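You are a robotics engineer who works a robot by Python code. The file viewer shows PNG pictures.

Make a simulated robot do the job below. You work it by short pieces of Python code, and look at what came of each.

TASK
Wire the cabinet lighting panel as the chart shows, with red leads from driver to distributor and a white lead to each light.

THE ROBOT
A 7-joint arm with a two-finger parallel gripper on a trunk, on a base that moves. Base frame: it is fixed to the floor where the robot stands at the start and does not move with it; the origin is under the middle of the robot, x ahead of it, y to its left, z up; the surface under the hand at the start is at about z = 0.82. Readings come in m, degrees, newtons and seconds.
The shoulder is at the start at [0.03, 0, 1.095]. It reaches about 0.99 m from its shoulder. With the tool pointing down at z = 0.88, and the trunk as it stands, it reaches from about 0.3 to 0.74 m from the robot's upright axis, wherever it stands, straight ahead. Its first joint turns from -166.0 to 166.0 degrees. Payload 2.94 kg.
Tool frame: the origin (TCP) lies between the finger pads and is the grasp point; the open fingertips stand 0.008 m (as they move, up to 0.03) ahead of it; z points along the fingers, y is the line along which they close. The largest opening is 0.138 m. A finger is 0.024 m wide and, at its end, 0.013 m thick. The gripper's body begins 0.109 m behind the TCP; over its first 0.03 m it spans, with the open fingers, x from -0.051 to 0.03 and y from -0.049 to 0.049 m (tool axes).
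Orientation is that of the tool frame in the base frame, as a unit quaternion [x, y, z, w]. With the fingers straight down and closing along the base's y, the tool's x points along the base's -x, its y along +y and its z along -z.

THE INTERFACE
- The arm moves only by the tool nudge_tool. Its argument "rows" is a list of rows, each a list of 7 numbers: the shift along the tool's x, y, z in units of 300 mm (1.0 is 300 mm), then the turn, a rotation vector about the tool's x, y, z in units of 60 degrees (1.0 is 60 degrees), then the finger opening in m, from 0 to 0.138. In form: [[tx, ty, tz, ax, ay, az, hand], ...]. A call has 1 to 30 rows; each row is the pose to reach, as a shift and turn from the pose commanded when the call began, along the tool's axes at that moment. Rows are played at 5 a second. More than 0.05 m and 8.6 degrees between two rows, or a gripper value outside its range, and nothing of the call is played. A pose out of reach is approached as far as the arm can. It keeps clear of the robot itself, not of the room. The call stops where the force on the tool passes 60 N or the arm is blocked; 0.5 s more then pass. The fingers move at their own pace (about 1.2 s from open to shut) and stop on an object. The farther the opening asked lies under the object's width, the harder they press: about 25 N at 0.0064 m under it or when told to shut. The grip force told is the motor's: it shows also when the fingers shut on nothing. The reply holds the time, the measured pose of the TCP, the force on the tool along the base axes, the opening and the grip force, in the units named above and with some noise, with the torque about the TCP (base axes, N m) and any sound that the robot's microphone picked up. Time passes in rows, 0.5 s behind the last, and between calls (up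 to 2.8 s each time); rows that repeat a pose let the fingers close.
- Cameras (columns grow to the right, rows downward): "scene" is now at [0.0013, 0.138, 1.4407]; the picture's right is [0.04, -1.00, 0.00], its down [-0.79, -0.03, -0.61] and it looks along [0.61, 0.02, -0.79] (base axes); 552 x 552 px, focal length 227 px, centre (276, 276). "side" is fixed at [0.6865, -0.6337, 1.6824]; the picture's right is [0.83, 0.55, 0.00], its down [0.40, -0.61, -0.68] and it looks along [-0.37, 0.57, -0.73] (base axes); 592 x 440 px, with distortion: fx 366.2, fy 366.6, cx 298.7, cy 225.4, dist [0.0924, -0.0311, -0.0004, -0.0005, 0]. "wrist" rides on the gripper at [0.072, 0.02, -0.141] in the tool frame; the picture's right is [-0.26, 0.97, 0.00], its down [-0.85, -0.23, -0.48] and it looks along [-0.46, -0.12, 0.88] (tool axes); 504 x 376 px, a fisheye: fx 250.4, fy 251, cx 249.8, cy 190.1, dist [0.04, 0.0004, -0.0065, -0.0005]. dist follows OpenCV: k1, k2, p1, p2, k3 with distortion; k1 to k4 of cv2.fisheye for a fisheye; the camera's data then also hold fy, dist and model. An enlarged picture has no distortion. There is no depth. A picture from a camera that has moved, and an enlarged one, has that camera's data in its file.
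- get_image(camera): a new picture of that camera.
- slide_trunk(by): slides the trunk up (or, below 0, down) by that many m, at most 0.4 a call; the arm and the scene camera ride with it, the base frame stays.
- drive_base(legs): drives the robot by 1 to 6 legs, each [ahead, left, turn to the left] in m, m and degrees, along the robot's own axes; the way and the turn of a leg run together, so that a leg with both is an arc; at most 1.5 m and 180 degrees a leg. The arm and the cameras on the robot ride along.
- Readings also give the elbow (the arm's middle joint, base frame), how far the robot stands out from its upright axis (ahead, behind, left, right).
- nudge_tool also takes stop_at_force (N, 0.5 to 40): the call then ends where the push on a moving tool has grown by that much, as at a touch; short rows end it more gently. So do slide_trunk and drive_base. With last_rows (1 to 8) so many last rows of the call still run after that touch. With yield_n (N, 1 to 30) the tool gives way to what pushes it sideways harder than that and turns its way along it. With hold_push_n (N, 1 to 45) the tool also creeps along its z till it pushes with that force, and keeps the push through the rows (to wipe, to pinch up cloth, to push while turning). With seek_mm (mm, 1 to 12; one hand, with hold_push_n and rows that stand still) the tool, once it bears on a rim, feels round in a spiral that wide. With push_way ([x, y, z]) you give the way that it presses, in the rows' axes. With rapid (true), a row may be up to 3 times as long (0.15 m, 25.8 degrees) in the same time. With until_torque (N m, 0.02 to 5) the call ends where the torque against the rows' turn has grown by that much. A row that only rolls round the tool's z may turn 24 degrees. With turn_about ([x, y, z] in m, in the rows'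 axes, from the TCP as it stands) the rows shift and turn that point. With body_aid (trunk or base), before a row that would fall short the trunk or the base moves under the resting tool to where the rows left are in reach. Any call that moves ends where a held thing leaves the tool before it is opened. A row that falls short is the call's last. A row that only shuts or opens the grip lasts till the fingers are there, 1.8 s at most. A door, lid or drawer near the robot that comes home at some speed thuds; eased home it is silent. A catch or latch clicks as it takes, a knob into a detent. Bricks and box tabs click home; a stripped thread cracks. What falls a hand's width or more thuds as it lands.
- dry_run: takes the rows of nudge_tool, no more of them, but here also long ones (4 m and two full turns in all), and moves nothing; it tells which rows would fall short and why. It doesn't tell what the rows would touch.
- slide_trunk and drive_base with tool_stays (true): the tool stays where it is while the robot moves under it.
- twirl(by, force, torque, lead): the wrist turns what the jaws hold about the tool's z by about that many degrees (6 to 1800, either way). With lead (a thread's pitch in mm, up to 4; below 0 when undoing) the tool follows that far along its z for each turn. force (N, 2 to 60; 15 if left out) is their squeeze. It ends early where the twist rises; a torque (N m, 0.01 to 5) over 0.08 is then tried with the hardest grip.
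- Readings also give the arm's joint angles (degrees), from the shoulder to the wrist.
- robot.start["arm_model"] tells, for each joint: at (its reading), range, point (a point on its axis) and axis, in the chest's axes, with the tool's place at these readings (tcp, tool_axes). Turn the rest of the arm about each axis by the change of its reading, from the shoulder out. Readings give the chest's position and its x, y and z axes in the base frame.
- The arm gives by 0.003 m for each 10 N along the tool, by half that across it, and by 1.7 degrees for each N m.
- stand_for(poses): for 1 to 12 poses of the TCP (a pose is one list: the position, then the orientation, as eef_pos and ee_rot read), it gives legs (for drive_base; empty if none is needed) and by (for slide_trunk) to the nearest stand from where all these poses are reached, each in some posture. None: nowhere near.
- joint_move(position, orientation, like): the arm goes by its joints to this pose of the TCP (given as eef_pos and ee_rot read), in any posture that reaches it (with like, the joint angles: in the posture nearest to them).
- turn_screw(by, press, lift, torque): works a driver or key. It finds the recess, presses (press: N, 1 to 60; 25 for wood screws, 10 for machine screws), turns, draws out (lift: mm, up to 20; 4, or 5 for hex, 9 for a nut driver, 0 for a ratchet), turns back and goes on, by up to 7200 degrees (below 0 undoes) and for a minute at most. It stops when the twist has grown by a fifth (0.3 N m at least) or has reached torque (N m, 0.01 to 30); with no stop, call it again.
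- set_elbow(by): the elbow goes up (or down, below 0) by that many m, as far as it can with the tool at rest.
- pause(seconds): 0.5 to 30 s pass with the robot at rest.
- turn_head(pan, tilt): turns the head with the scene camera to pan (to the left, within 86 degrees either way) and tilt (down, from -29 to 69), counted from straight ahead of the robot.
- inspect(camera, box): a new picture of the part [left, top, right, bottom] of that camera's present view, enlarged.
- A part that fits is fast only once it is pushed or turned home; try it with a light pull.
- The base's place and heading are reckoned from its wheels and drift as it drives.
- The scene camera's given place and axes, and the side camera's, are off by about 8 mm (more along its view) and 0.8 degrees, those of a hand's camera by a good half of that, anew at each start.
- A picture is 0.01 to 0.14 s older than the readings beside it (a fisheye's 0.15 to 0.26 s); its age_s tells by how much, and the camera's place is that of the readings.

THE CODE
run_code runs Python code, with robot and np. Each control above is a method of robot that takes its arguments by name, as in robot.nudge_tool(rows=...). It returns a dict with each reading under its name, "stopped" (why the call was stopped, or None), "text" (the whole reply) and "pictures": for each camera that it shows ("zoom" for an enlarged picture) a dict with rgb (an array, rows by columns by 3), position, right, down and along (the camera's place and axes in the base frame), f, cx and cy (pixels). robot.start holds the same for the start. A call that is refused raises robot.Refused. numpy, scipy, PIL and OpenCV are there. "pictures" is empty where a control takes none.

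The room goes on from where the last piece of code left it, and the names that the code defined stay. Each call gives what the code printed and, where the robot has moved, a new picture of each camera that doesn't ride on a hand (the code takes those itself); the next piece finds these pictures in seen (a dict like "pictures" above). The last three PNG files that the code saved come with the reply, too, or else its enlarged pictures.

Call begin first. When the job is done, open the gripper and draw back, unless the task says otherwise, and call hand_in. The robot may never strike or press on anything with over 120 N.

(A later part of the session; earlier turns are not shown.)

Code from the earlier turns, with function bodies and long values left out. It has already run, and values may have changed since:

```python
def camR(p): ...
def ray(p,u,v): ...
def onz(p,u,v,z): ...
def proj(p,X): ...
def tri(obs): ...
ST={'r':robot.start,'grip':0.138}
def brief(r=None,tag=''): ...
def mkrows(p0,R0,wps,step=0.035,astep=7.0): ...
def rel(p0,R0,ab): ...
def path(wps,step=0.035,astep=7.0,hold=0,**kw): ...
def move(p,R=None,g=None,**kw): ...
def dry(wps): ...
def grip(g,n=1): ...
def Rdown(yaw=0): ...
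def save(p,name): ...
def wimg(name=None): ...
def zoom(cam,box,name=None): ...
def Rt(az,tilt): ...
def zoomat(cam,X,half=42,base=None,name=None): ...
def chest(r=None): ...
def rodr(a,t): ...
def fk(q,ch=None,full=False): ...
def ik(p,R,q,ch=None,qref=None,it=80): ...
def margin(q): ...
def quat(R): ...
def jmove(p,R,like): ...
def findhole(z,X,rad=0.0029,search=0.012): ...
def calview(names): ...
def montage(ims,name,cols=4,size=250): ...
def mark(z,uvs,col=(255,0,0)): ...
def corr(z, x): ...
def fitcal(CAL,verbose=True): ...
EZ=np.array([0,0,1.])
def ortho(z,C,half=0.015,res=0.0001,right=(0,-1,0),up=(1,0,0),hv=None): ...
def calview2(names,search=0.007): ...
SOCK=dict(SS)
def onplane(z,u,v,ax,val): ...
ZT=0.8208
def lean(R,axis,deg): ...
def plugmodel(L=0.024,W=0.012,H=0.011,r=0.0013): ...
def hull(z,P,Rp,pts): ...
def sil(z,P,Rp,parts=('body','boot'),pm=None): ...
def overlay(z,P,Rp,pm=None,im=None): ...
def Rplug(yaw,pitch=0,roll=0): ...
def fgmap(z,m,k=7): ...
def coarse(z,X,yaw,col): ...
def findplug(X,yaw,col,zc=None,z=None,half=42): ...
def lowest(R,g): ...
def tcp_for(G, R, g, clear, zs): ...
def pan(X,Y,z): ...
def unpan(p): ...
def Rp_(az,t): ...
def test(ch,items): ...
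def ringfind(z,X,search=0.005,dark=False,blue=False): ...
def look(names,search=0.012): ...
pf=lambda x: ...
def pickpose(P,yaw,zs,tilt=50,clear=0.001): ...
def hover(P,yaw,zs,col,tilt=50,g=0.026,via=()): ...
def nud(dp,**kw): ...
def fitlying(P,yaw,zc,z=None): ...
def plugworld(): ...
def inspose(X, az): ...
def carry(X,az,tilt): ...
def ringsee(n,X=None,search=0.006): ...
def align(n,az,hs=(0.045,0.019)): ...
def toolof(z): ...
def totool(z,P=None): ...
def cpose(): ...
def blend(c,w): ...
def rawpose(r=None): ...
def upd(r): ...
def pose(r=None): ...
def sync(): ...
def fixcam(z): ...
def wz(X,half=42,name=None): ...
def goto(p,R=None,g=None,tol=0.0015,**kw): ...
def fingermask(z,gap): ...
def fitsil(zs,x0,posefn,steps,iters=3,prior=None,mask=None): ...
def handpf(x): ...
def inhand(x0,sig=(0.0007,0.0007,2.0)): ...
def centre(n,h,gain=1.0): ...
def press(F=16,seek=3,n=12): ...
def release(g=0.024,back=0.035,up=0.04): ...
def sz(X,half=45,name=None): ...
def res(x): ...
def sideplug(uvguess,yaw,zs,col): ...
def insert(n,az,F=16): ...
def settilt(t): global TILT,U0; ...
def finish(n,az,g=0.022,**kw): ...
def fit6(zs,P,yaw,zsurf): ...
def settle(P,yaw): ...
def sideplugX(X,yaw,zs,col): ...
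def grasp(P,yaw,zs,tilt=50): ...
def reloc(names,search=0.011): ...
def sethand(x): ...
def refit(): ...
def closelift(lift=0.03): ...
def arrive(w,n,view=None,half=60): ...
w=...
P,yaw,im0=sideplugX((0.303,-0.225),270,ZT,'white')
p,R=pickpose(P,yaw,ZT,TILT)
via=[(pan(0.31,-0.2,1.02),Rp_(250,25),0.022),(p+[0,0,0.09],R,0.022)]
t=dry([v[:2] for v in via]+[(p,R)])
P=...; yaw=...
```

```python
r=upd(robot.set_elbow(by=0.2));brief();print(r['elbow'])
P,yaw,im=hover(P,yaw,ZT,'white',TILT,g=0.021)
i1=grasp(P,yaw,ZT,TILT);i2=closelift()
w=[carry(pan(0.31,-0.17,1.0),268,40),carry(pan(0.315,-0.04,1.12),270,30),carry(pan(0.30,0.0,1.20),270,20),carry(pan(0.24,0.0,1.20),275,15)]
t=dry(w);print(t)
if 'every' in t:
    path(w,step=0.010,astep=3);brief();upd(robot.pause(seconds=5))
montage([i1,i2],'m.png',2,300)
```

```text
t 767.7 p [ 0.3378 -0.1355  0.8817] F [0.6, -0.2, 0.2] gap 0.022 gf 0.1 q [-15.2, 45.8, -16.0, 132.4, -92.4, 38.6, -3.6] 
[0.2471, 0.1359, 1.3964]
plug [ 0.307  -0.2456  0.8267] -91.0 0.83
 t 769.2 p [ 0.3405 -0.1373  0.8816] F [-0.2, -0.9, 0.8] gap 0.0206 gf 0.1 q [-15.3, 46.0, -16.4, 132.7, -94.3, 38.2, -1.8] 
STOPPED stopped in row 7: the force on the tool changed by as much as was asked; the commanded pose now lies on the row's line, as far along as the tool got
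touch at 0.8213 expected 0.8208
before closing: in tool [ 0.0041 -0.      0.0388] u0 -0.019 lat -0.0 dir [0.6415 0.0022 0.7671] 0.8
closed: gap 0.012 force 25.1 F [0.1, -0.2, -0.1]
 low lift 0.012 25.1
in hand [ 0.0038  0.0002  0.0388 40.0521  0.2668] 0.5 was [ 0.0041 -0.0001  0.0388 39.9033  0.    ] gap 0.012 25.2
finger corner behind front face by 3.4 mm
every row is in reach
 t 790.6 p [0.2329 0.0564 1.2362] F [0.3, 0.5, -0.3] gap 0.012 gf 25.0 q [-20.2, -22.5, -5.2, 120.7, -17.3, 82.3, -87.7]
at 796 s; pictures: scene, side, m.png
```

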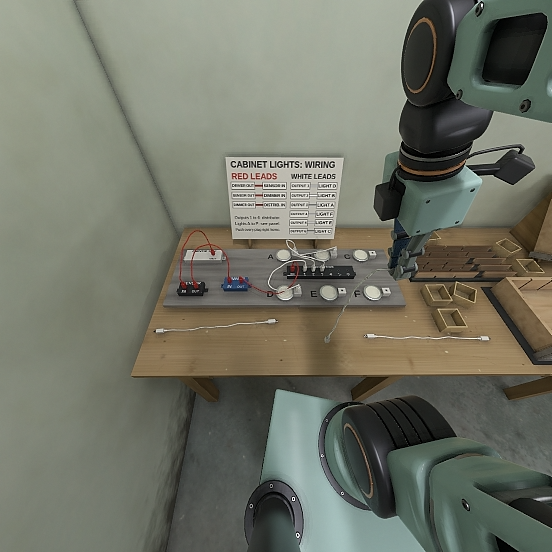

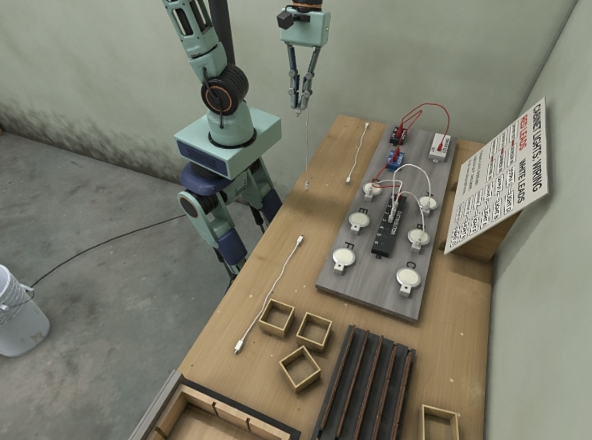

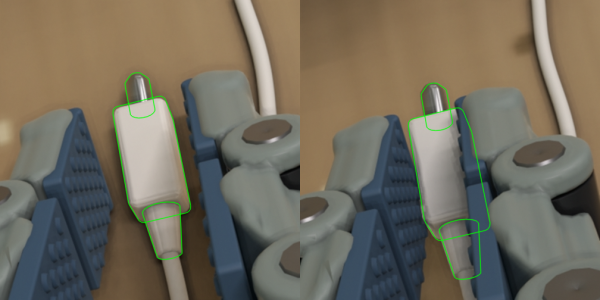

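```python
w=[carry(pan(0.235,0.0,1.16),275,15),carry(pan(0.27,-0.01,1.135),276,15),carry(pan(0.335,-0.025,1.09),278,12),carry(pan(0.42,-0.03,1.02),280,0),carry(pan(0.495,-0.01,0.955),280,-25),inspose(SOCK['4']+EZ*0.045,275)]
arrive(w,'4',view=pan(0.38,0.04,0.87),half=65)
```

```text
every row is in reach
 t 804.8 p [0.5115 0.0968 0.9475] F [-0.7, -0.2, 0.4] gap 0.012 gf 25.1 q [12.1, 53.6, -2.8, 76.2, 37.4, 76.2, -137.8] 
ring 0.91 [-0.6131  0.5235  0.    ] [-1.4859  0.6038 44.059 ]
at 805 s; pictures: scene, side, m.png
```

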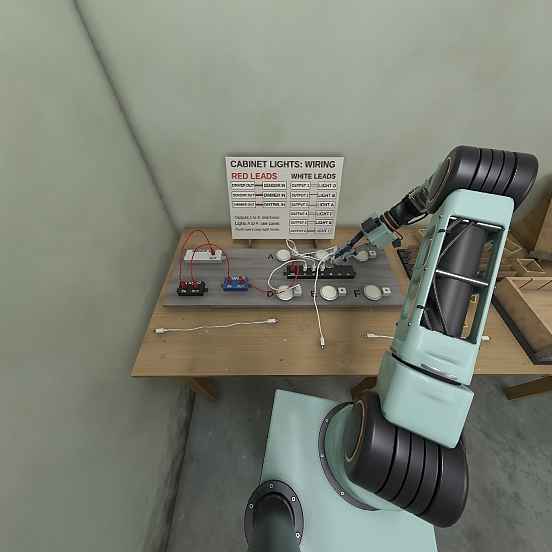

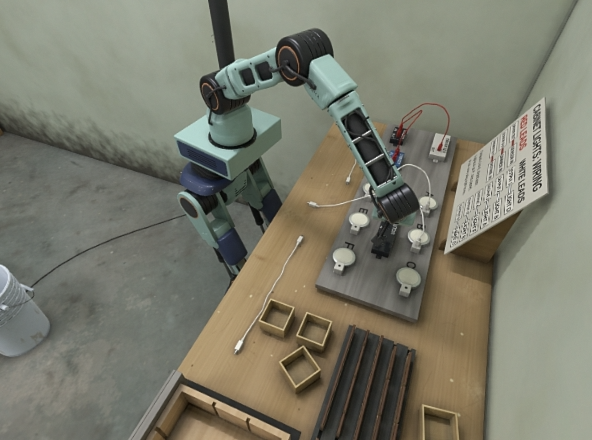

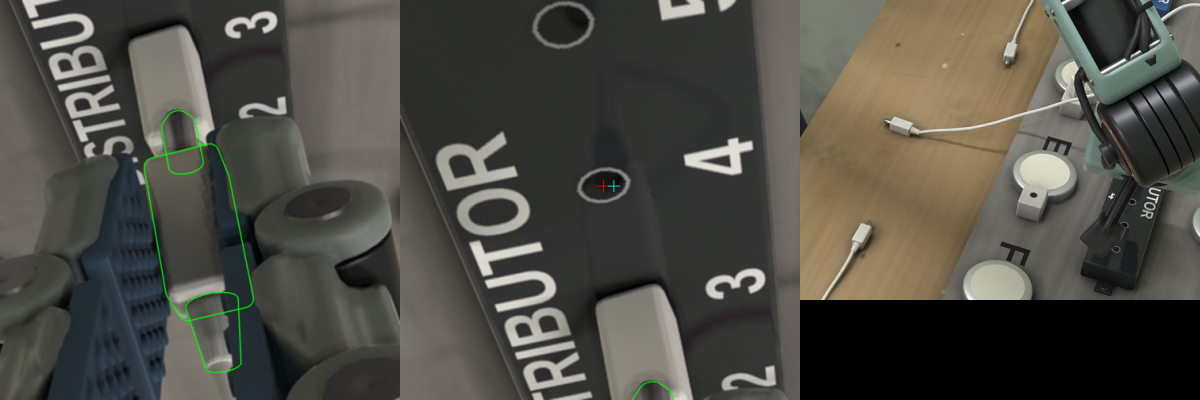

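```python
if finish('4',275):
    path([(pan(0.50,-0.06,1.04),Rp_(265,-25)),(pan(0.42,-0.10,1.07),Rp_(200,0))]);brief()
    settilt(50)
    P,yaw,im0=sideplug((299,241),90,ZT,'white')
    p,R=pickpose(P,yaw,ZT,TILT)
    via=[(pan(0.33,-0.10,1.04),Rp_(125,20),0.024),(p+[0,0,0.10],R,0.024)]
    t=dry([v[:2] for v in via]+[(p,R)]);print(t)
    if 'every' in t:
        P,yaw,im=hover(P,yaw,ZT,'white',TILT,g=0.024,via=via);montage([im0,im,sz(pan(0.30,-0.28,0.85),50)['rgb']],'z1.png',3,400)
```

```text
ring 0.92 plug-ring (panel mm) [ 0.4  0.7 19.6] axis [-0.007 -0.004 -1.   ]
 ring 0.9 plug-ring (panel mm) [-0.2 -0.8 15.2] axis [-0.008 -0.005 -1.   ]
STOPPED stopped in row 12: the force on the tool changed by as much as was asked; the commanded pose now lies on the row's line, as far along as the tool got
 first bearing [-0.2 -1.8  7.1] []
['mean force: [0.51, -0.74, 7.48]', 'the tool went since the first touch: [0.0006, -0.0001, -0.006]', 'heard: snap', 'stopped in row 12: it sank and bears again, or is held from two sides; the commanded pose is now the measured one']
 end [-0.9 -1.2  0.2]
 t 827.8 p [0.5227 0.0737 0.9689] F [-0.6, -0.8, 0.2] gap 0.022 gf 0.1 q [15.8, 55.3, 0.0, 69.4, 33.7, 82.1, -136.1] 
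 t 830.8 p [ 0.4314 -0.0205  1.0705] F [-0.6, 0.5, -0.1] gap 0.022 gf 0.0 q [-11.8, 20.8, -28.6, 103.1, 11.7, 58.7, -51.9] 
side: plug [ 0.2811 -0.0713  0.8267] 89.0 0.8
every row is in reach
plug [ 0.2835 -0.0724  0.8267] 88.7 0.88
 t 836.2 p [ 0.2989 -0.0646  0.8818] F [-0.6, -0.3, -0.8] gap 0.0236 gf 0.1 q [18.3, 60.1, -33.7, 100.4, 51.0, 87.0, -2.0]
at 836 s; pictures: scene, side, m.png, z1.png
```

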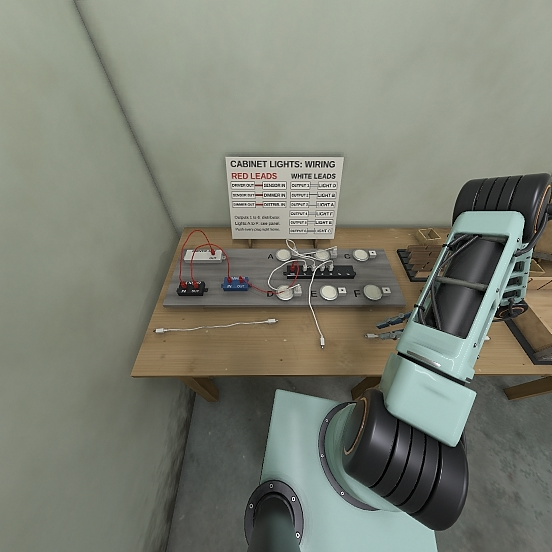

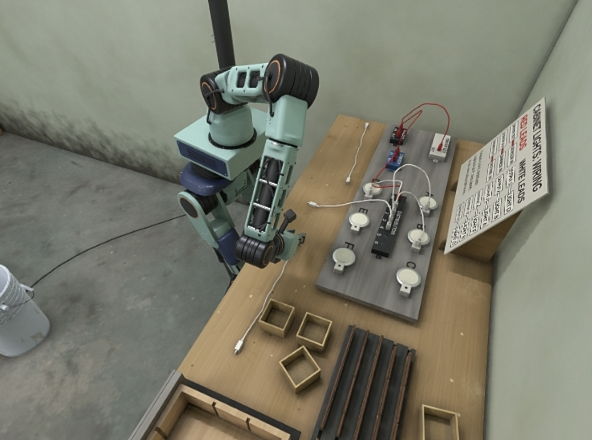

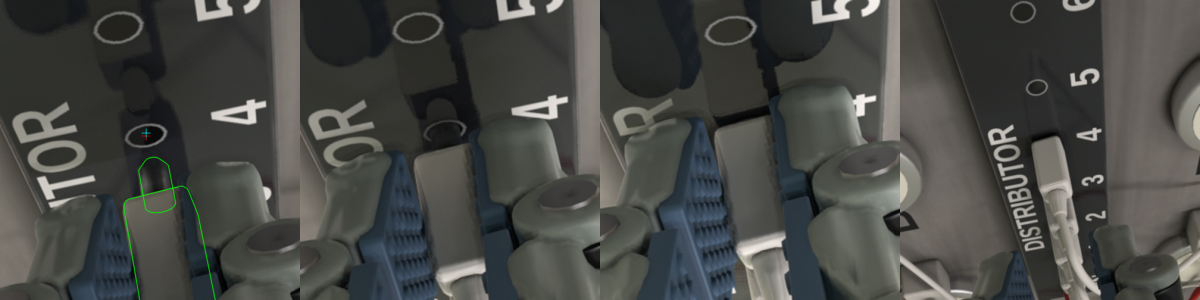

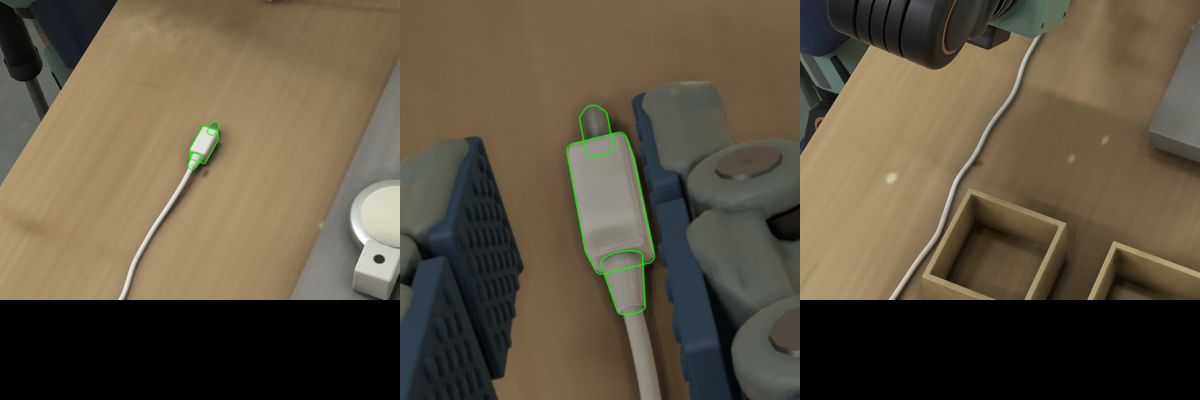

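```python
i1=grasp(P,yaw,ZT,TILT);i2=closelift()
w=[carry(pan(0.235,-0.08,0.93),90,48),carry(pan(0.23,-0.10,1.08),90,35),carry(pan(0.25,-0.12,1.20),100,20),carry(pan(0.27,-0.15,1.21),185,15),carry(pan(0.255,-0.19,1.20),275,15)]
t=dry(w);print(t)
if 'every' in t:
    path(w,step=0.010,astep=4);brief();upd(robot.pause(seconds=5))
montage([i1,i2],'m.png',2,300)
```

```text
STOPPED stopped in row 8: the force on the tool changed by as much as was asked; the commanded pose now lies on the row's line, as far along as the tool got
touch at 0.8215 expected 0.8208
before closing: in tool [ 0.0042 -0.0016  0.0386] u0 -0.019 lat -0.0016 dir [0.6449 0.0003 0.7643] 0.79
closed: gap 0.0122 force 24.7 F [0.1, -0.9, 0.0]
 low lift 0.0122 24.7
in hand [ 0.0041  0.0002  0.0387 40.4077 -0.1786] 0.37 was [ 0.0042 -0.0001  0.0386 40.1579  0.    ] gap 0.0122 24.9
finger corner behind front face by 3.5 mm
every row is in reach
 t 865.7 p [ 0.2815 -0.1271  1.235 ] F [0.2, 0.1, 0.3] gap 0.0122 gf 25.0 q [-20.6, -14.6, -36.5, 111.8, -22.7, 73.0, -116.0]
at 871 s; pictures: scene, side, m.png
```

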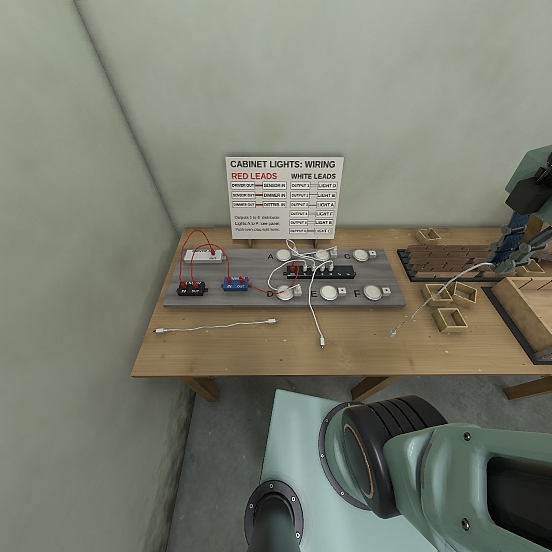

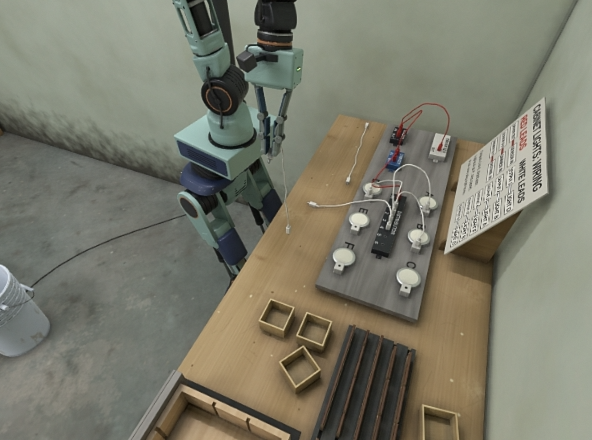

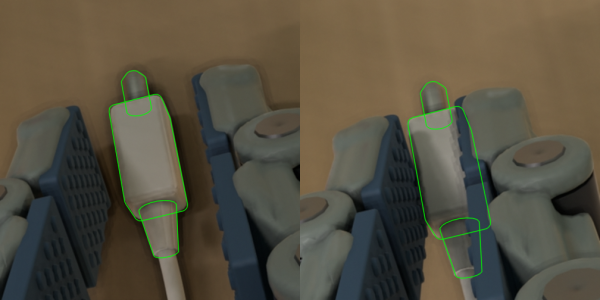

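```python
w=[carry(pan(0.245,-0.18,1.16),275,15),carry(pan(0.28,-0.165,1.135),276,15),carry(pan(0.34,-0.14,1.09),278,12),carry(pan(0.42,-0.10,1.02),280,0),carry(pan(0.495,-0.05,0.955),280,-25),inspose(SOCK['5']+EZ*0.045,278)]
arrive(w,'5',view=pan(0.38,-0.02,0.87),half=65)
```

```text
every row is in reach
 t 880.3 p [0.5201 0.0656 0.9484] F [0.6, -0.2, -0.6] gap 0.0122 gf 24.7 q [9.1, 58.3, -12.8, 68.2, 42.1, 85.3, -142.2] 
ring 0.87 [-0.2562 -1.8853  0.    ] [-0.9876  1.3994 44.0387]
at 881 s; pictures: scene, side, m.png
```

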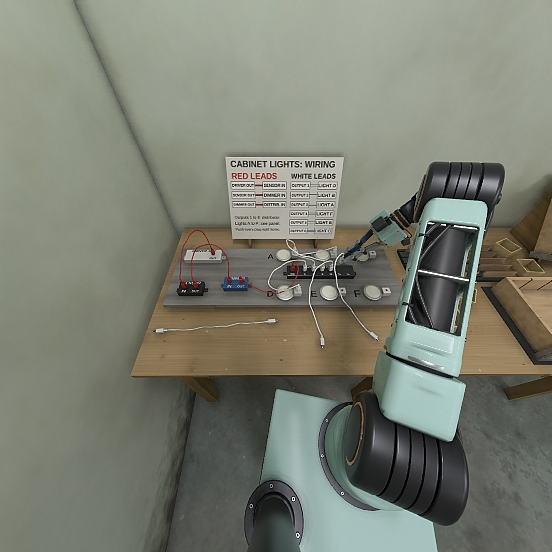

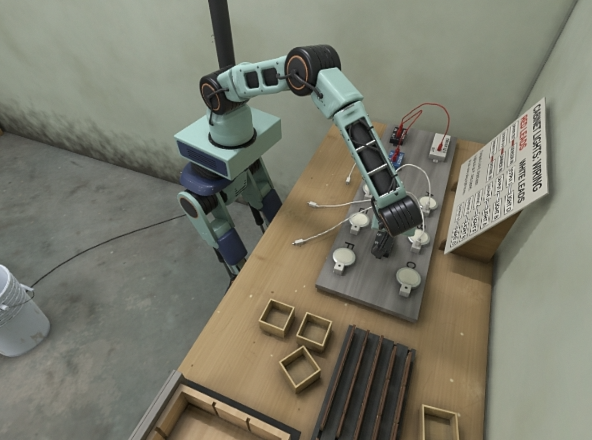

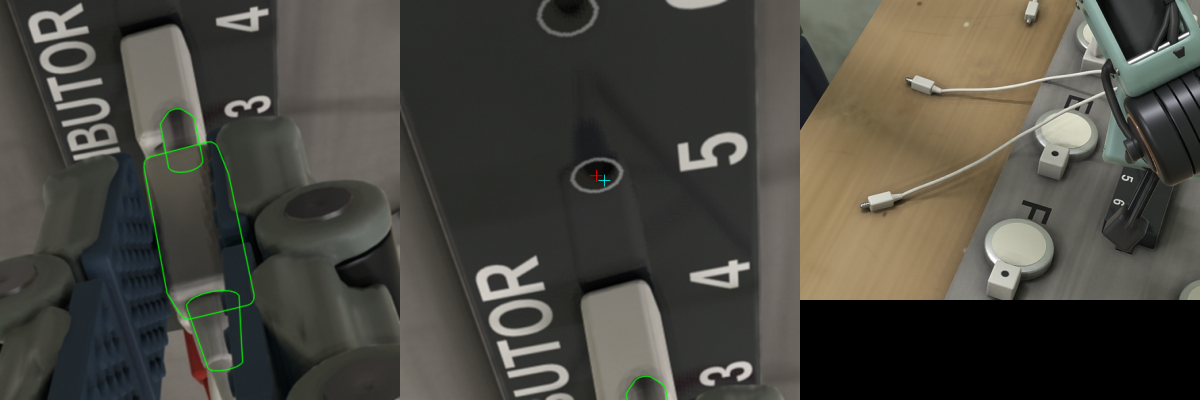

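```python
if finish('5',278):
    path([(pan(0.50,-0.08,1.04),Rp_(265,-25)),(pan(0.38,-0.12,1.06),Rp_(228,0))]);brief()
    settilt(46)
    P,yaw,im0=sideplug((298,242),220,ZT,'white')
    p,R=pickpose(P,yaw,ZT,TILT)
    via=[(pan(0.32,-0.09,1.03),Rp_(220,20),0.024),(p+[0,0,0.10],R,0.024)]
    t=dry([v[:2] for v in via]+[(p,R)]);print(t)
    if 'every' in t:
        P,yaw,im=hover(P,yaw,ZT,'white',TILT,g=0.024,via=via);montage([im0,im],'z1.png',2,400)
```

```text
ring 0.88 plug-ring (panel mm) [-0.2  2.6 19.1] axis [-0.002 -0.002 -1.   ]
 ring 0.88 plug-ring (panel mm) [-0.  -2.2 15.7] axis [-0.002 -0.003 -1.   ]
STOPPED stopped in row 11: the force on the tool changed by as much as was asked; the commanded pose now lies on the row's line, as far along as the tool got
 first bearing [-1.7 -1.   7.9] []
['mean force: [-1.35, -2.15, 7.54]', 'the tool went since the first touch: [0.0, -0.0024, -0.0075]', 'heard: snap', 'stopped in row 12: it sank and bears again, or is held from two sides; the commanded pose is now the measured one']
 end [-0.4 -0.7  0.4]
 t 893.4 p [0.5284 0.0409 0.9687] F [0.3, 0.0, -0.6] gap 0.0219 gf 0.0 q [13.2, 61.3, -11.5, 60.0, 41.9, 92.8, -141.7] 
 t 896.0 p [ 0.3965 -0.0479  1.0576] F [0.3, 0.3, 0.2] gap 0.0219 gf 0.1 q [-19.7, 20.3, -42.6, 109.6, 16.7, 56.0, -89.0] 
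side: plug [ 0.2727 -0.0999  0.8267] -139.2 0.77
every row is in reach
plug [ 0.2729 -0.1018  0.8267] -139.0 0.84
 t 899.5 p [ 0.3142 -0.0115  0.8843] F [0.3, 0.4, 0.1] gap 0.0241 gf 0.0 q [-39.5, 57.7, -39.4, 107.6, 1.7, 57.0, -47.9]
at 900 s; pictures: scene, side, m.png, z1.png
```

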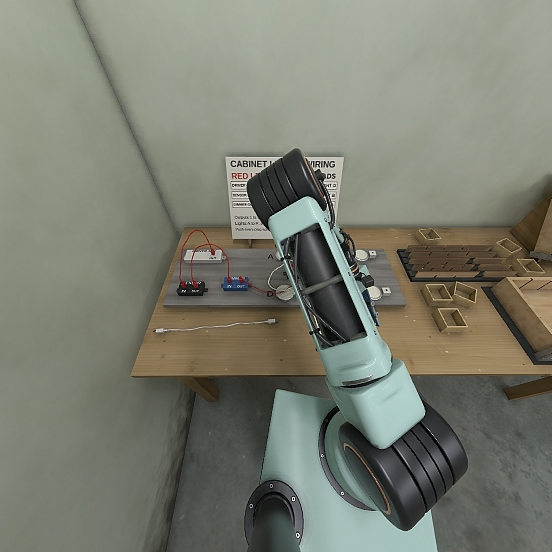

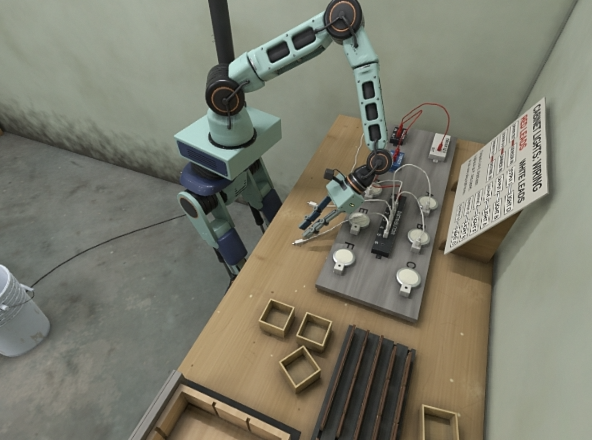

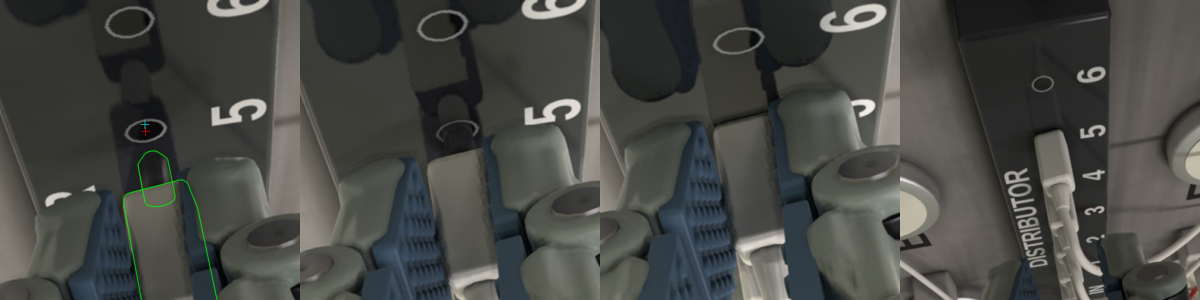

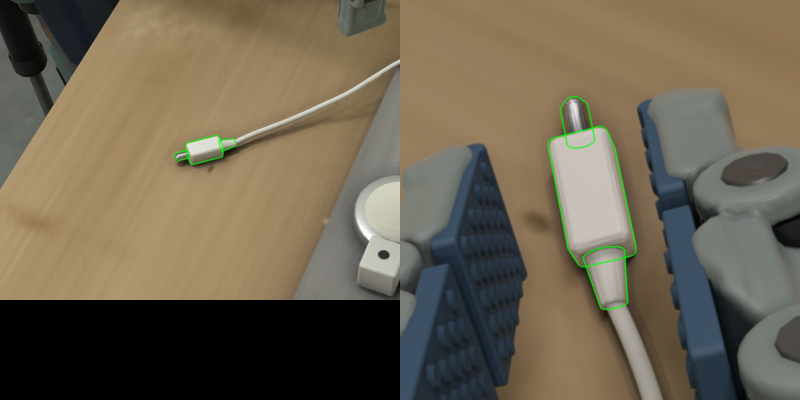

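```python
i1=grasp(P,yaw,ZT,TILT);i2=closelift(0.025);montage([i1,i2],'z0.png',2,300)
path([carry(pan(0.30,-0.085,0.93),221,38)],step=0.012,astep=4)
r=upd(robot.set_elbow(by=0.15));brief()
w=[carry(pan(0.36,-0.05,0.99),226,0),carry(pan(0.41,-0.02,0.98),232,-30),inspose(SOCK['E']+EZ*0.045,235)]
arrive(w,'E',view=pan(0.46,0.0,0.9),half=55)
```

```text
STOPPED stopped in row 7: the force on the tool changed by as much as was asked; the commanded pose now lies on the row's line, as far along as the tool got
touch at 0.8211 expected 0.8208
before closing: in tool [0.0047 0.0002 0.0373] u0 -0.0187 lat 0.0003 dir [ 0.6936 -0.0056  0.7204] 0.82
before closing: in tool [0.0057 0.0002 0.0383] u0 -0.0201 lat 0.0003 dir [ 0.6931 -0.0029  0.7208] 0.82
closed: gap 0.0121 force 24.7 F [-0.6, 0.4, 0.0]
 low lift 0.0121 25.0
in hand [ 0.0055  0.0003  0.0383 43.9158 -0.2578] 0.44 was [ 0.0057 -0.0001  0.0383 43.8791  0.    ] gap 0.0121 24.6
finger corner behind front face by 3.3 mm
 t 913.4 p [ 0.3271 -0.0061  0.9563] F [0.4, -0.1, -0.2] gap 0.0121 gf 25.1 q [-23.8, 37.4, -21.1, 110.7, -16.8, 61.6, -36.0] 
every row is in reach
 t 918.7 p [0.4189 0.0554 0.9484] F [0.7, 0.1, -0.1] gap 0.0121 gf 24.8 q [28.7, 34.5, 1.3, 120.5, 63.3, 50.2, -146.4] 
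ring 0.99 [0.8083 1.5769 0.    ] [ 0.8157  1.5909 45.6353]
at 919 s; pictures: scene, side, z0.png, m.png
```

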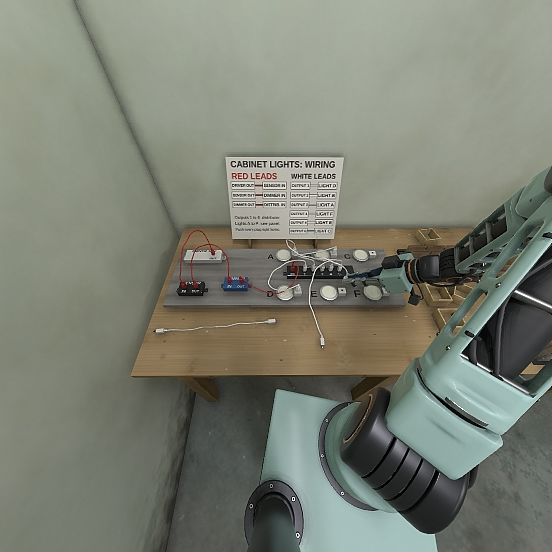

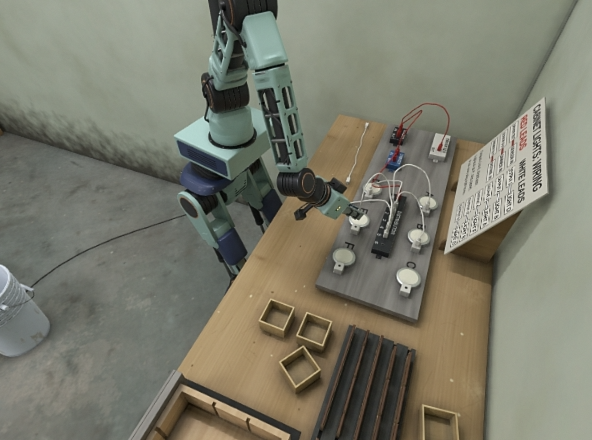

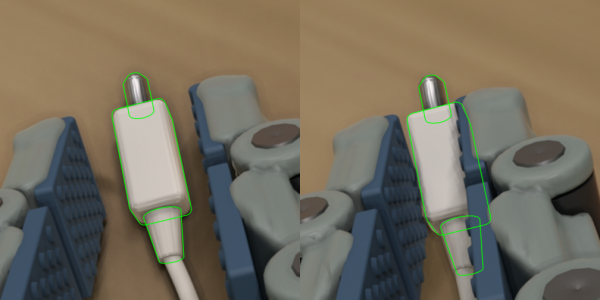

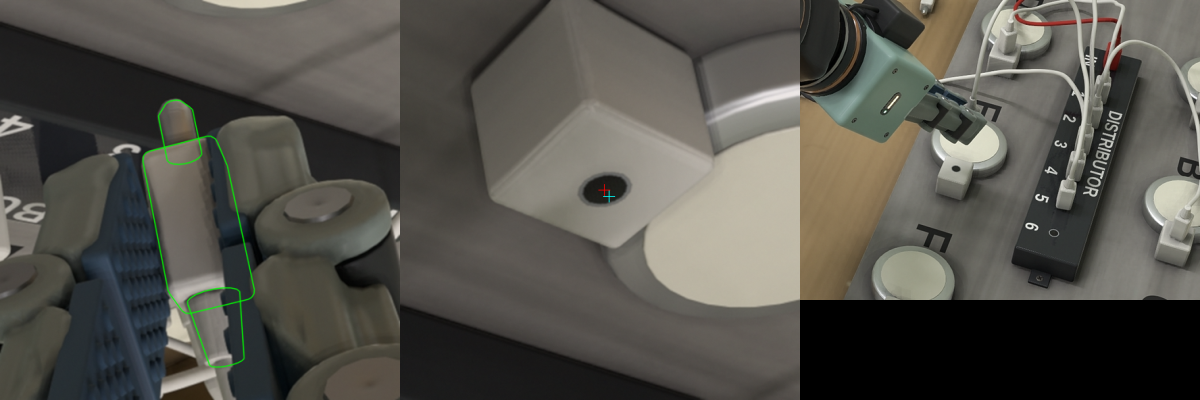

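```python
if finish('E',235):
    path([(pan(0.36,-0.07,1.04),Rp_(235,-20)),(pan(0.30,0.02,1.08),Rp_(250,10))]);brief()
    a=sz(pan(0.47,0.0,0.9),55)
    settilt(50)
    P,yaw,im0=sideplugX((0.335,0.236),270,ZT,'white')
    p,R=pickpose(P,yaw,ZT,TILT)
    via=[(pan(0.30,0.20,1.05),Rp_(265,30),0.024),(p+[0,0,0.10],R,0.024)]
    t=dry([v[:2] for v in via]+[(p,R)]);print(t)
    if 'every' in t:
        P,yaw,im=hover(P,yaw,ZT,'white',TILT,g=0.024,via=via);montage([a['rgb'],im0,im],'z1.png',3,400)
```

```text
ring 0.98 plug-ring (panel mm) [ 1.2  2.1 17.6] axis [-0.005  0.001 -1.   ]
 ring 0.97 plug-ring (panel mm) [ 0.7  0.3 15.5] axis [-0.007  0.002 -1.   ]
STOPPED stopped in row 9: the force on the tool changed by as much as was asked; the commanded pose now lies on the row's line, as far along as the tool got
 first bearing [-0.1 -0.2  9.8] []
['mean force: [-1.12, -0.93, 6.99]', 'the tool went since the first touch: [-0.0014, -0.0028, -0.0095]', 'heard: snap', 'stopped in row 12: it sank and bears again, or is held from two sides; the commanded pose is now the measured one']
 end [-1.  -1.   0.1]
 t 931.6 p [0.4055 0.0288 0.9672] F [0.2, 0.3, 0.2] gap 0.0221 gf 0.1 q [31.7, 33.7, -0.8, 118.8, 59.5, 56.3, -145.8] 
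 t 933.8 p [0.2922 0.0731 1.0813] F [-0.3, -0.2, -0.9] gap 0.0221 gf 0.0 q [-6.2, -1.3, 2.1, 127.8, -11.2, 56.9, -66.1] 
side: plug [0.3353 0.2246 0.8267] -84.5 0.78
every row is in reach
plug [0.3365 0.2244 0.8267] -84.6 0.83
 t 937.3 p [0.2755 0.328  0.8808] F [0.3, 0.2, 0.8] gap 0.024 gf 0.0 q [-51.2, 56.8, 14.6, 94.9, -43.9, 79.0, -13.4]
at 937 s; pictures: scene, side, m.png, z1.png
```

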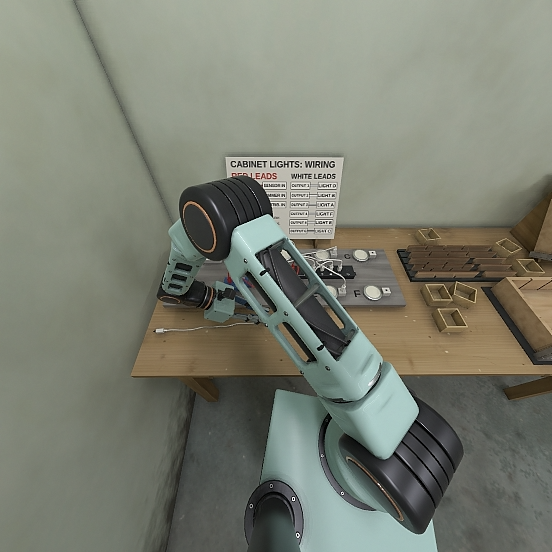

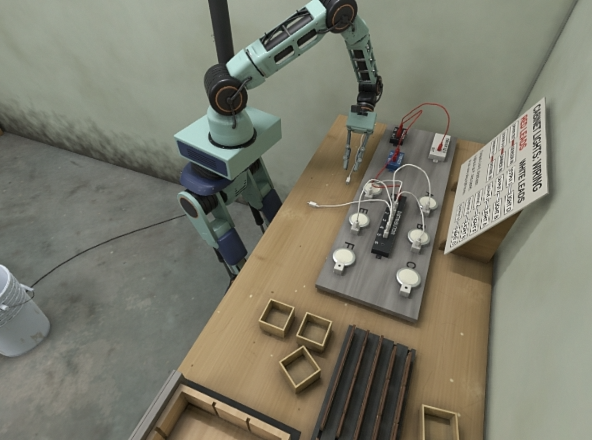

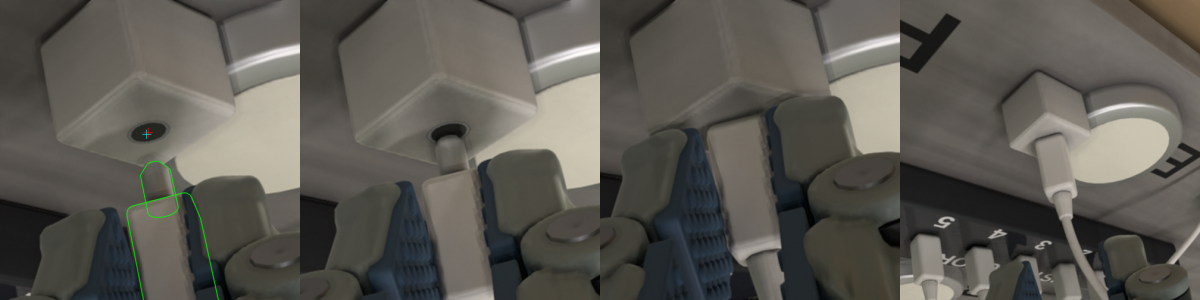

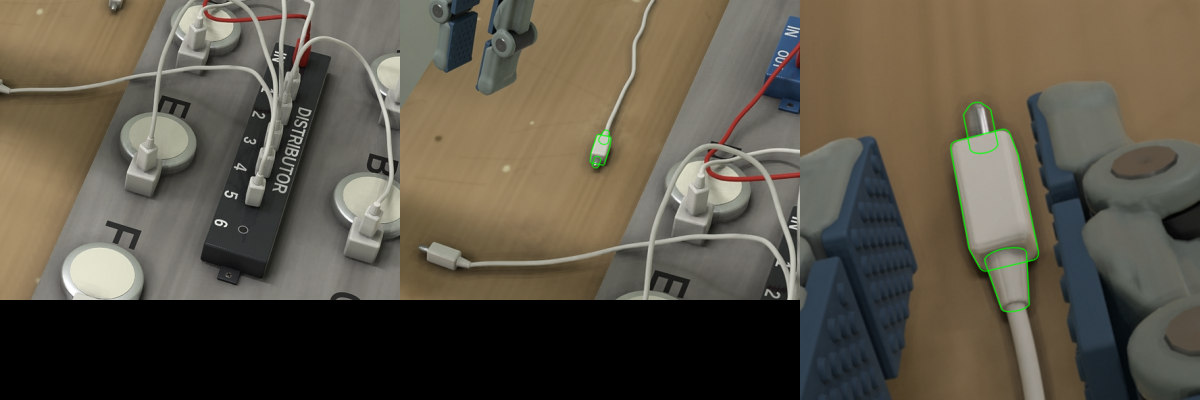

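```python
i1=grasp(P,yaw,ZT,TILT);i2=closelift()
w=[carry(pan(0.31,0.25,1.0),273,40),carry(pan(0.29,0.27,1.13),273,28),carry(pan(0.28,0.24,1.23),273,15),carry(pan(0.27,0.0,1.24),275,15),carry(pan(0.265,-0.23,1.21),275,15)]
t=dry(w);print(t)
if 'every' in t:
    path(w,step=0.010,astep=4);brief();upd(robot.pause(seconds=5))
montage([i1,i2],'m.png',2,300)
```

```text
STOPPED stopped in row 8: the force on the tool changed by as much as was asked; the commanded pose now lies on the row's line, as far along as the tool got
touch at 0.8222 expected 0.8208
before closing: in tool [0.0052 0.0015 0.0398] u0 -0.0206 lat 0.0016 dir [0.6438 0.0017 0.7652] 0.81
before closing: in tool [0.0038 0.0009 0.0382] u0 -0.0184 lat 0.001 dir [ 0.644  -0.0037  0.765 ] 0.81
closed: gap 0.0121 force 25.2 F [0.3, 0.5, -1.3]
 low lift 0.0121 24.9
in hand [ 0.004   0.0004  0.0383 40.1393 -0.2758] 0.42 was [ 0.0038 -0.0001  0.0382 40.0907  0.    ] gap 0.0121 24.6
finger corner behind front face by 3.2 mm
every row is in reach
 t 971.3 p [ 0.3002 -0.1617  1.2463] F [0.0, -0.2, -0.2] gap 0.0121 gf 24.6 q [104.9, 43.9, 117.6, 105.0, -53.1, 96.7, -92.1]
at 977 s; pictures: scene, side, m.png
```

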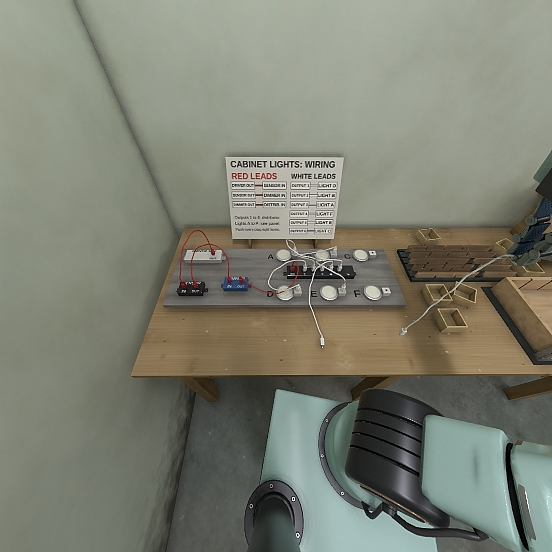

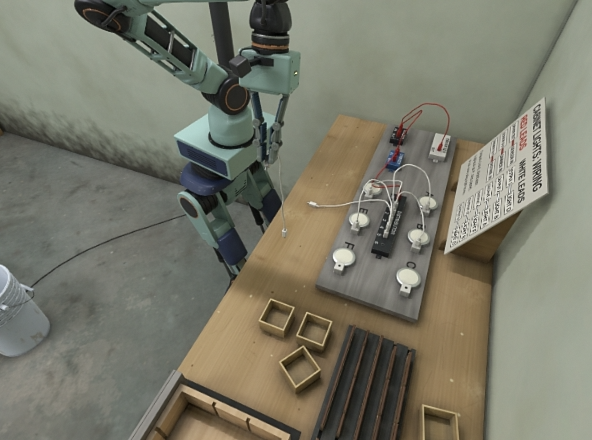

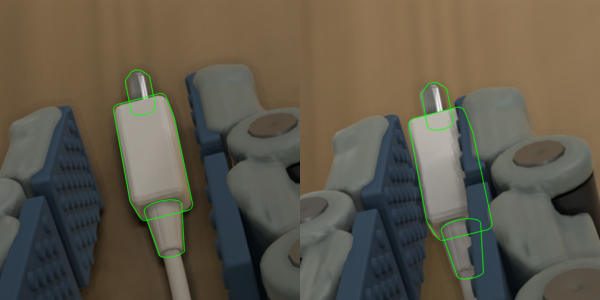

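```python
w=[carry(pan(0.255,-0.225,1.16),275,15),carry(pan(0.29,-0.205,1.135),276,15),carry(pan(0.345,-0.18,1.09),278,12),carry(pan(0.42,-0.14,1.02),280,0)]
t=dry(w);print(t)
path(w,step=0.012,astep=4);brief();print(ST['r']['elbow'])
r=upd(robot.set_elbow(by=0.08));brief();print(r['elbow'])
w=[carry(pan(0.495,-0.085,0.955),280,-25),inspose(SOCK['6']+EZ*0.045,278)]
arrive(w,'6',view=pan(0.38,-0.06,0.87),half=65)
```

```text
every row is in reach
 t 982.1 p [ 0.4365 -0.0568  1.0574] F [0.9, -0.1, -0.2] gap 0.0121 gf 25.3 q [68.4, 55.0, 84.8, 101.0, -56.5, 79.7, -82.3] 
[0.1153, -0.19, 1.3717]
 t 983.4 p [ 0.4367 -0.0563  1.0572] F [0.1, -0.2, -1.1] gap 0.0121 gf 24.3 q [61.5, 37.2, 64.1, 100.8, -36.9, 66.1, -96.0] 
[0.1126, -0.1148, 1.4445]
every row is in reach
 t 987.5 p [0.5276 0.0325 0.9489] F [-1.1, -0.2, -0.3] gap 0.0121 gf 24.9 q [44.9, 75.4, 60.9, 62.1, -22.5, 83.2, -108.3] 
ring 0.93 [-1.0956  1.7348  0.    ] [ 0.271  -2.9855 45.4581]
at 988 s; pictures: scene, side, m.png
```

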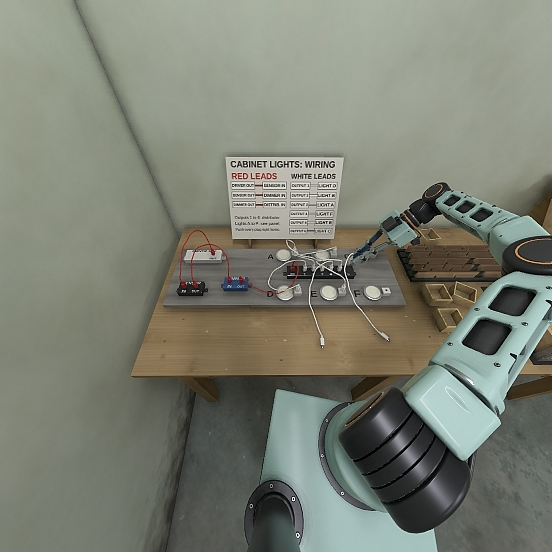

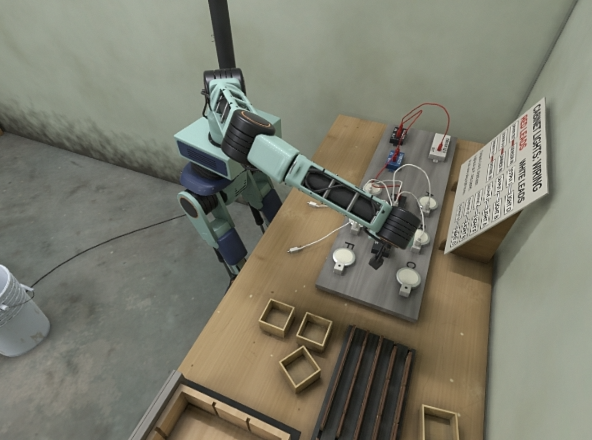

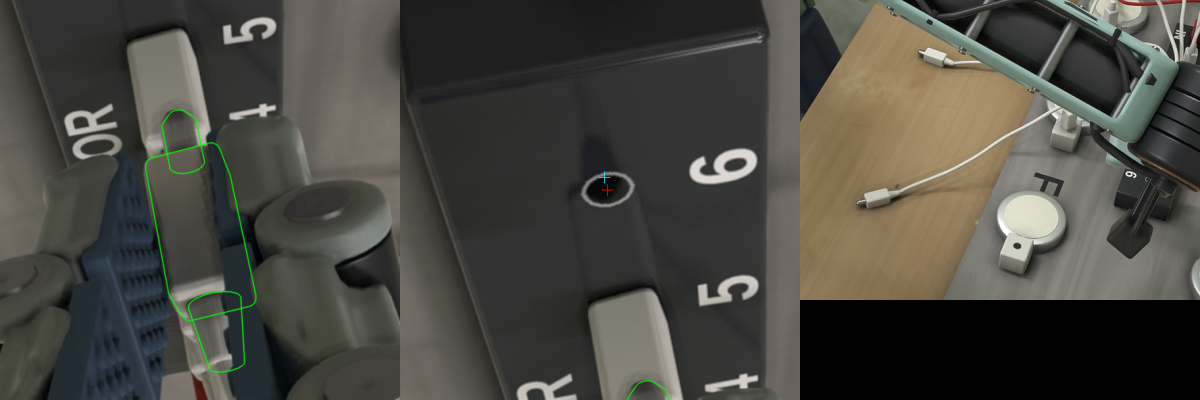

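```python
if finish('6',278):
    path([(pan(0.50,-0.11,1.04),Rp_(265,-25)),(pan(0.38,-0.16,1.06),Rp_(228,0))]);brief()
    settilt(43)
    P,yaw,im0=sideplug((294,249),222,ZT,'white')
    p,R=pickpose(P,yaw,ZT,TILT)
    via=[(pan(0.32,-0.12,1.03),Rp_(222,20),0.024),(p+[0,0,0.10],R,0.024)]
    t=dry([v[:2] for v in via]+[(p,R)]);print(t)
    if 'every' in t:
        P,yaw,im=hover(P,yaw,ZT,'white',TILT,g=0.024,via=via);montage([im0,im,sz(pan(0.38,-0.04,0.9),45)['rgb']],'z1.png',3,400)
```

```text
ring 0.91 plug-ring (panel mm) [ 0.2  1.7 18.6] axis [-0.    -0.001 -1.   ]
 ring 0.9 plug-ring (panel mm) [ 0.6  0.5 16.5] axis [ 0.    -0.001 -1.   ]
STOPPED stopped in row 9: the force on the tool changed by as much as was asked; the commanded pose now lies on the row's line, as far along as the tool got
 first bearing [-0.1  0.8 10.7] []
['mean force: [0.26, -0.69, 7.58]', 'the tool went since the first touch: [0.0001, -0.0042, -0.0098]', 'heard: snap', 'stopped in row 12: it sank and bears again, or is held from two sides; the commanded pose is now the measured one']
 end [-1.1 -2.   0.6]
 t 1001.7 p [0.535  0.0083 0.9666] F [0.0, -0.1, -0.7] gap 0.022 gf 0.1 q [44.5, 76.0, 60.4, 55.0, -19.7, 89.1, -110.7] 
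 t 1004.4 p [ 0.4048 -0.0858  1.0614] F [0.3, -0.1, -0.1] gap 0.022 gf 0.0 q [61.2, 26.2, 51.5, 105.4, -23.2, 59.6, -59.2] 
side: plug [ 0.2704 -0.1346  0.8267] -139.8 0.78
every row is in reach
plug [ 0.2734 -0.1363  0.8267] -139.3 0.83
 t 1007.4 p [ 0.3189 -0.0483  0.8832] F [0.1, 0.5, -1.8] gap 0.0238 gf 0.1 q [21.1, 52.2, 30.1, 108.9, -54.7, 74.9, -5.0]
at 1007 s; pictures: scene, side, m.png, z1.png
```

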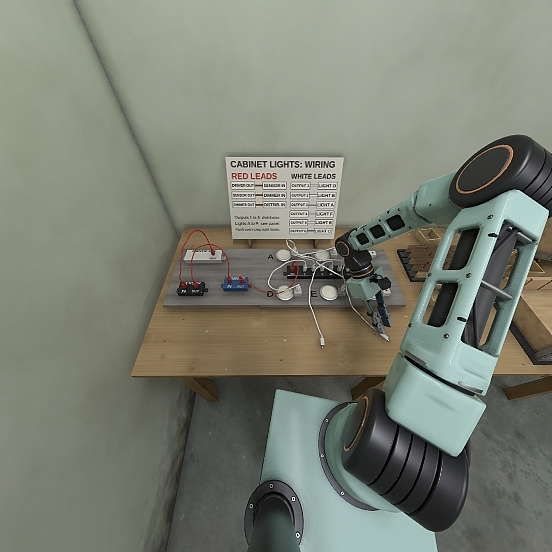

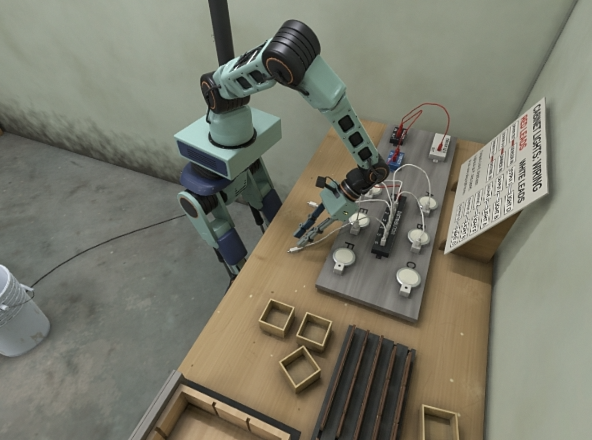

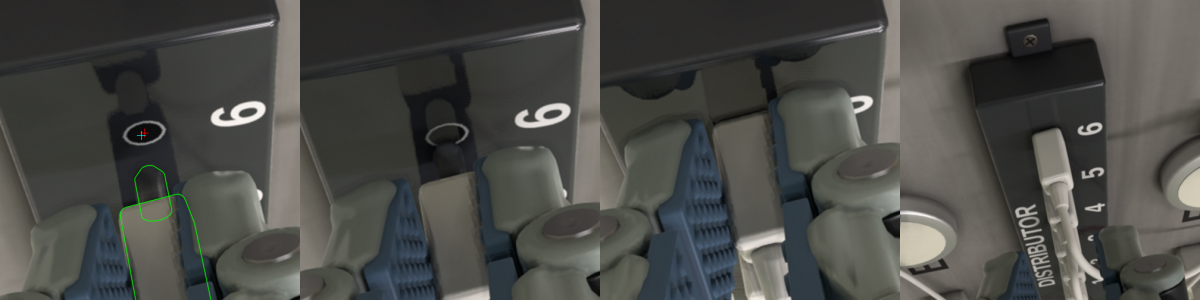

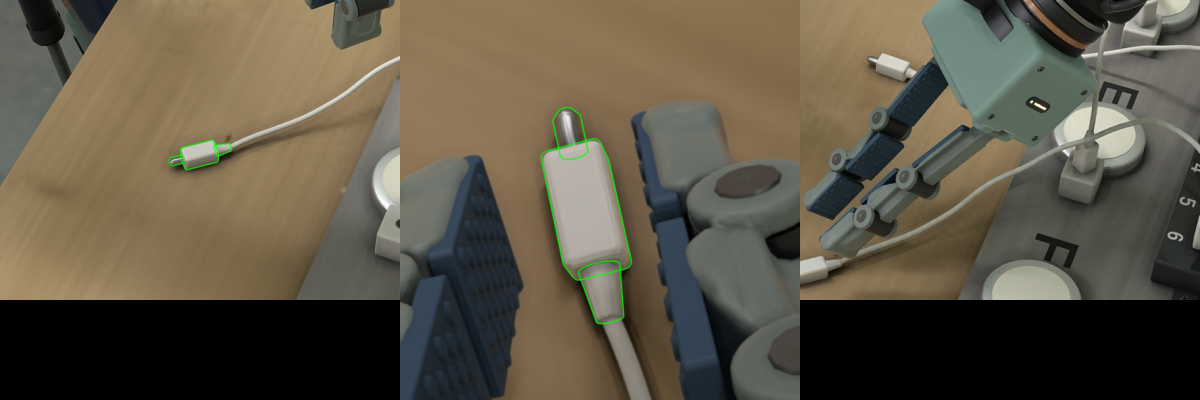

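```python
i1=grasp(P,yaw,ZT,TILT);i2=closelift(0.025);montage([i1,i2],'z0.png',2,300)
w=[carry(pan(0.305,-0.125,0.93),221,35),carry(pan(0.40,-0.13,1.04),221,10),carry(pan(0.53,-0.14,1.07),221,-20),inspose(pan(0.62,-0.15,1.0),221),inspose(SOCK['C']+EZ*0.045,221)]
arrive(w,'C',view=pan(0.53,-0.08,0.9),half=55)
```

```text
STOPPED stopped in row 8: the force on the tool changed by as much as was asked; the commanded pose now lies on the row's line, as far along as the tool got
touch at 0.8221 expected 0.8208
before closing: in tool [ 0.006  -0.0005  0.0374] u0 -0.02 lat -0.0005 dir [0.7283 0.0052 0.6852] 0.8
before closing: in tool [0.0073 0.001  0.0386] u0 -0.0217 lat 0.001 dir [0.7276 0.0026 0.686 ] 0.79
closed: gap 0.012 force 24.9 F [0.2, 0.2, -0.7]
 low lift 0.012 24.7
in hand [ 0.0074  0.0002  0.0386 46.8905 -0.1795] 0.49 was [ 0.0073 -0.0001  0.0386 46.6837  0.    ] gap 0.012 25.0
finger corner behind front face by 4.3 mm
every row is in reach
 t 1029.9 p [ 0.6181 -0.0613  0.9468] F [-0.4, 0.2, 0.1] gap 0.012 gf 25.2 q [61.3, 72.2, 59.4, 77.5, -12.6, 42.3, -77.8] 
ring 0.99 [0.2002 1.5906 0.    ] [ 0.2877 -0.4251 43.9105]
at 1030 s; pictures: scene, side, z0.png, m.png
```

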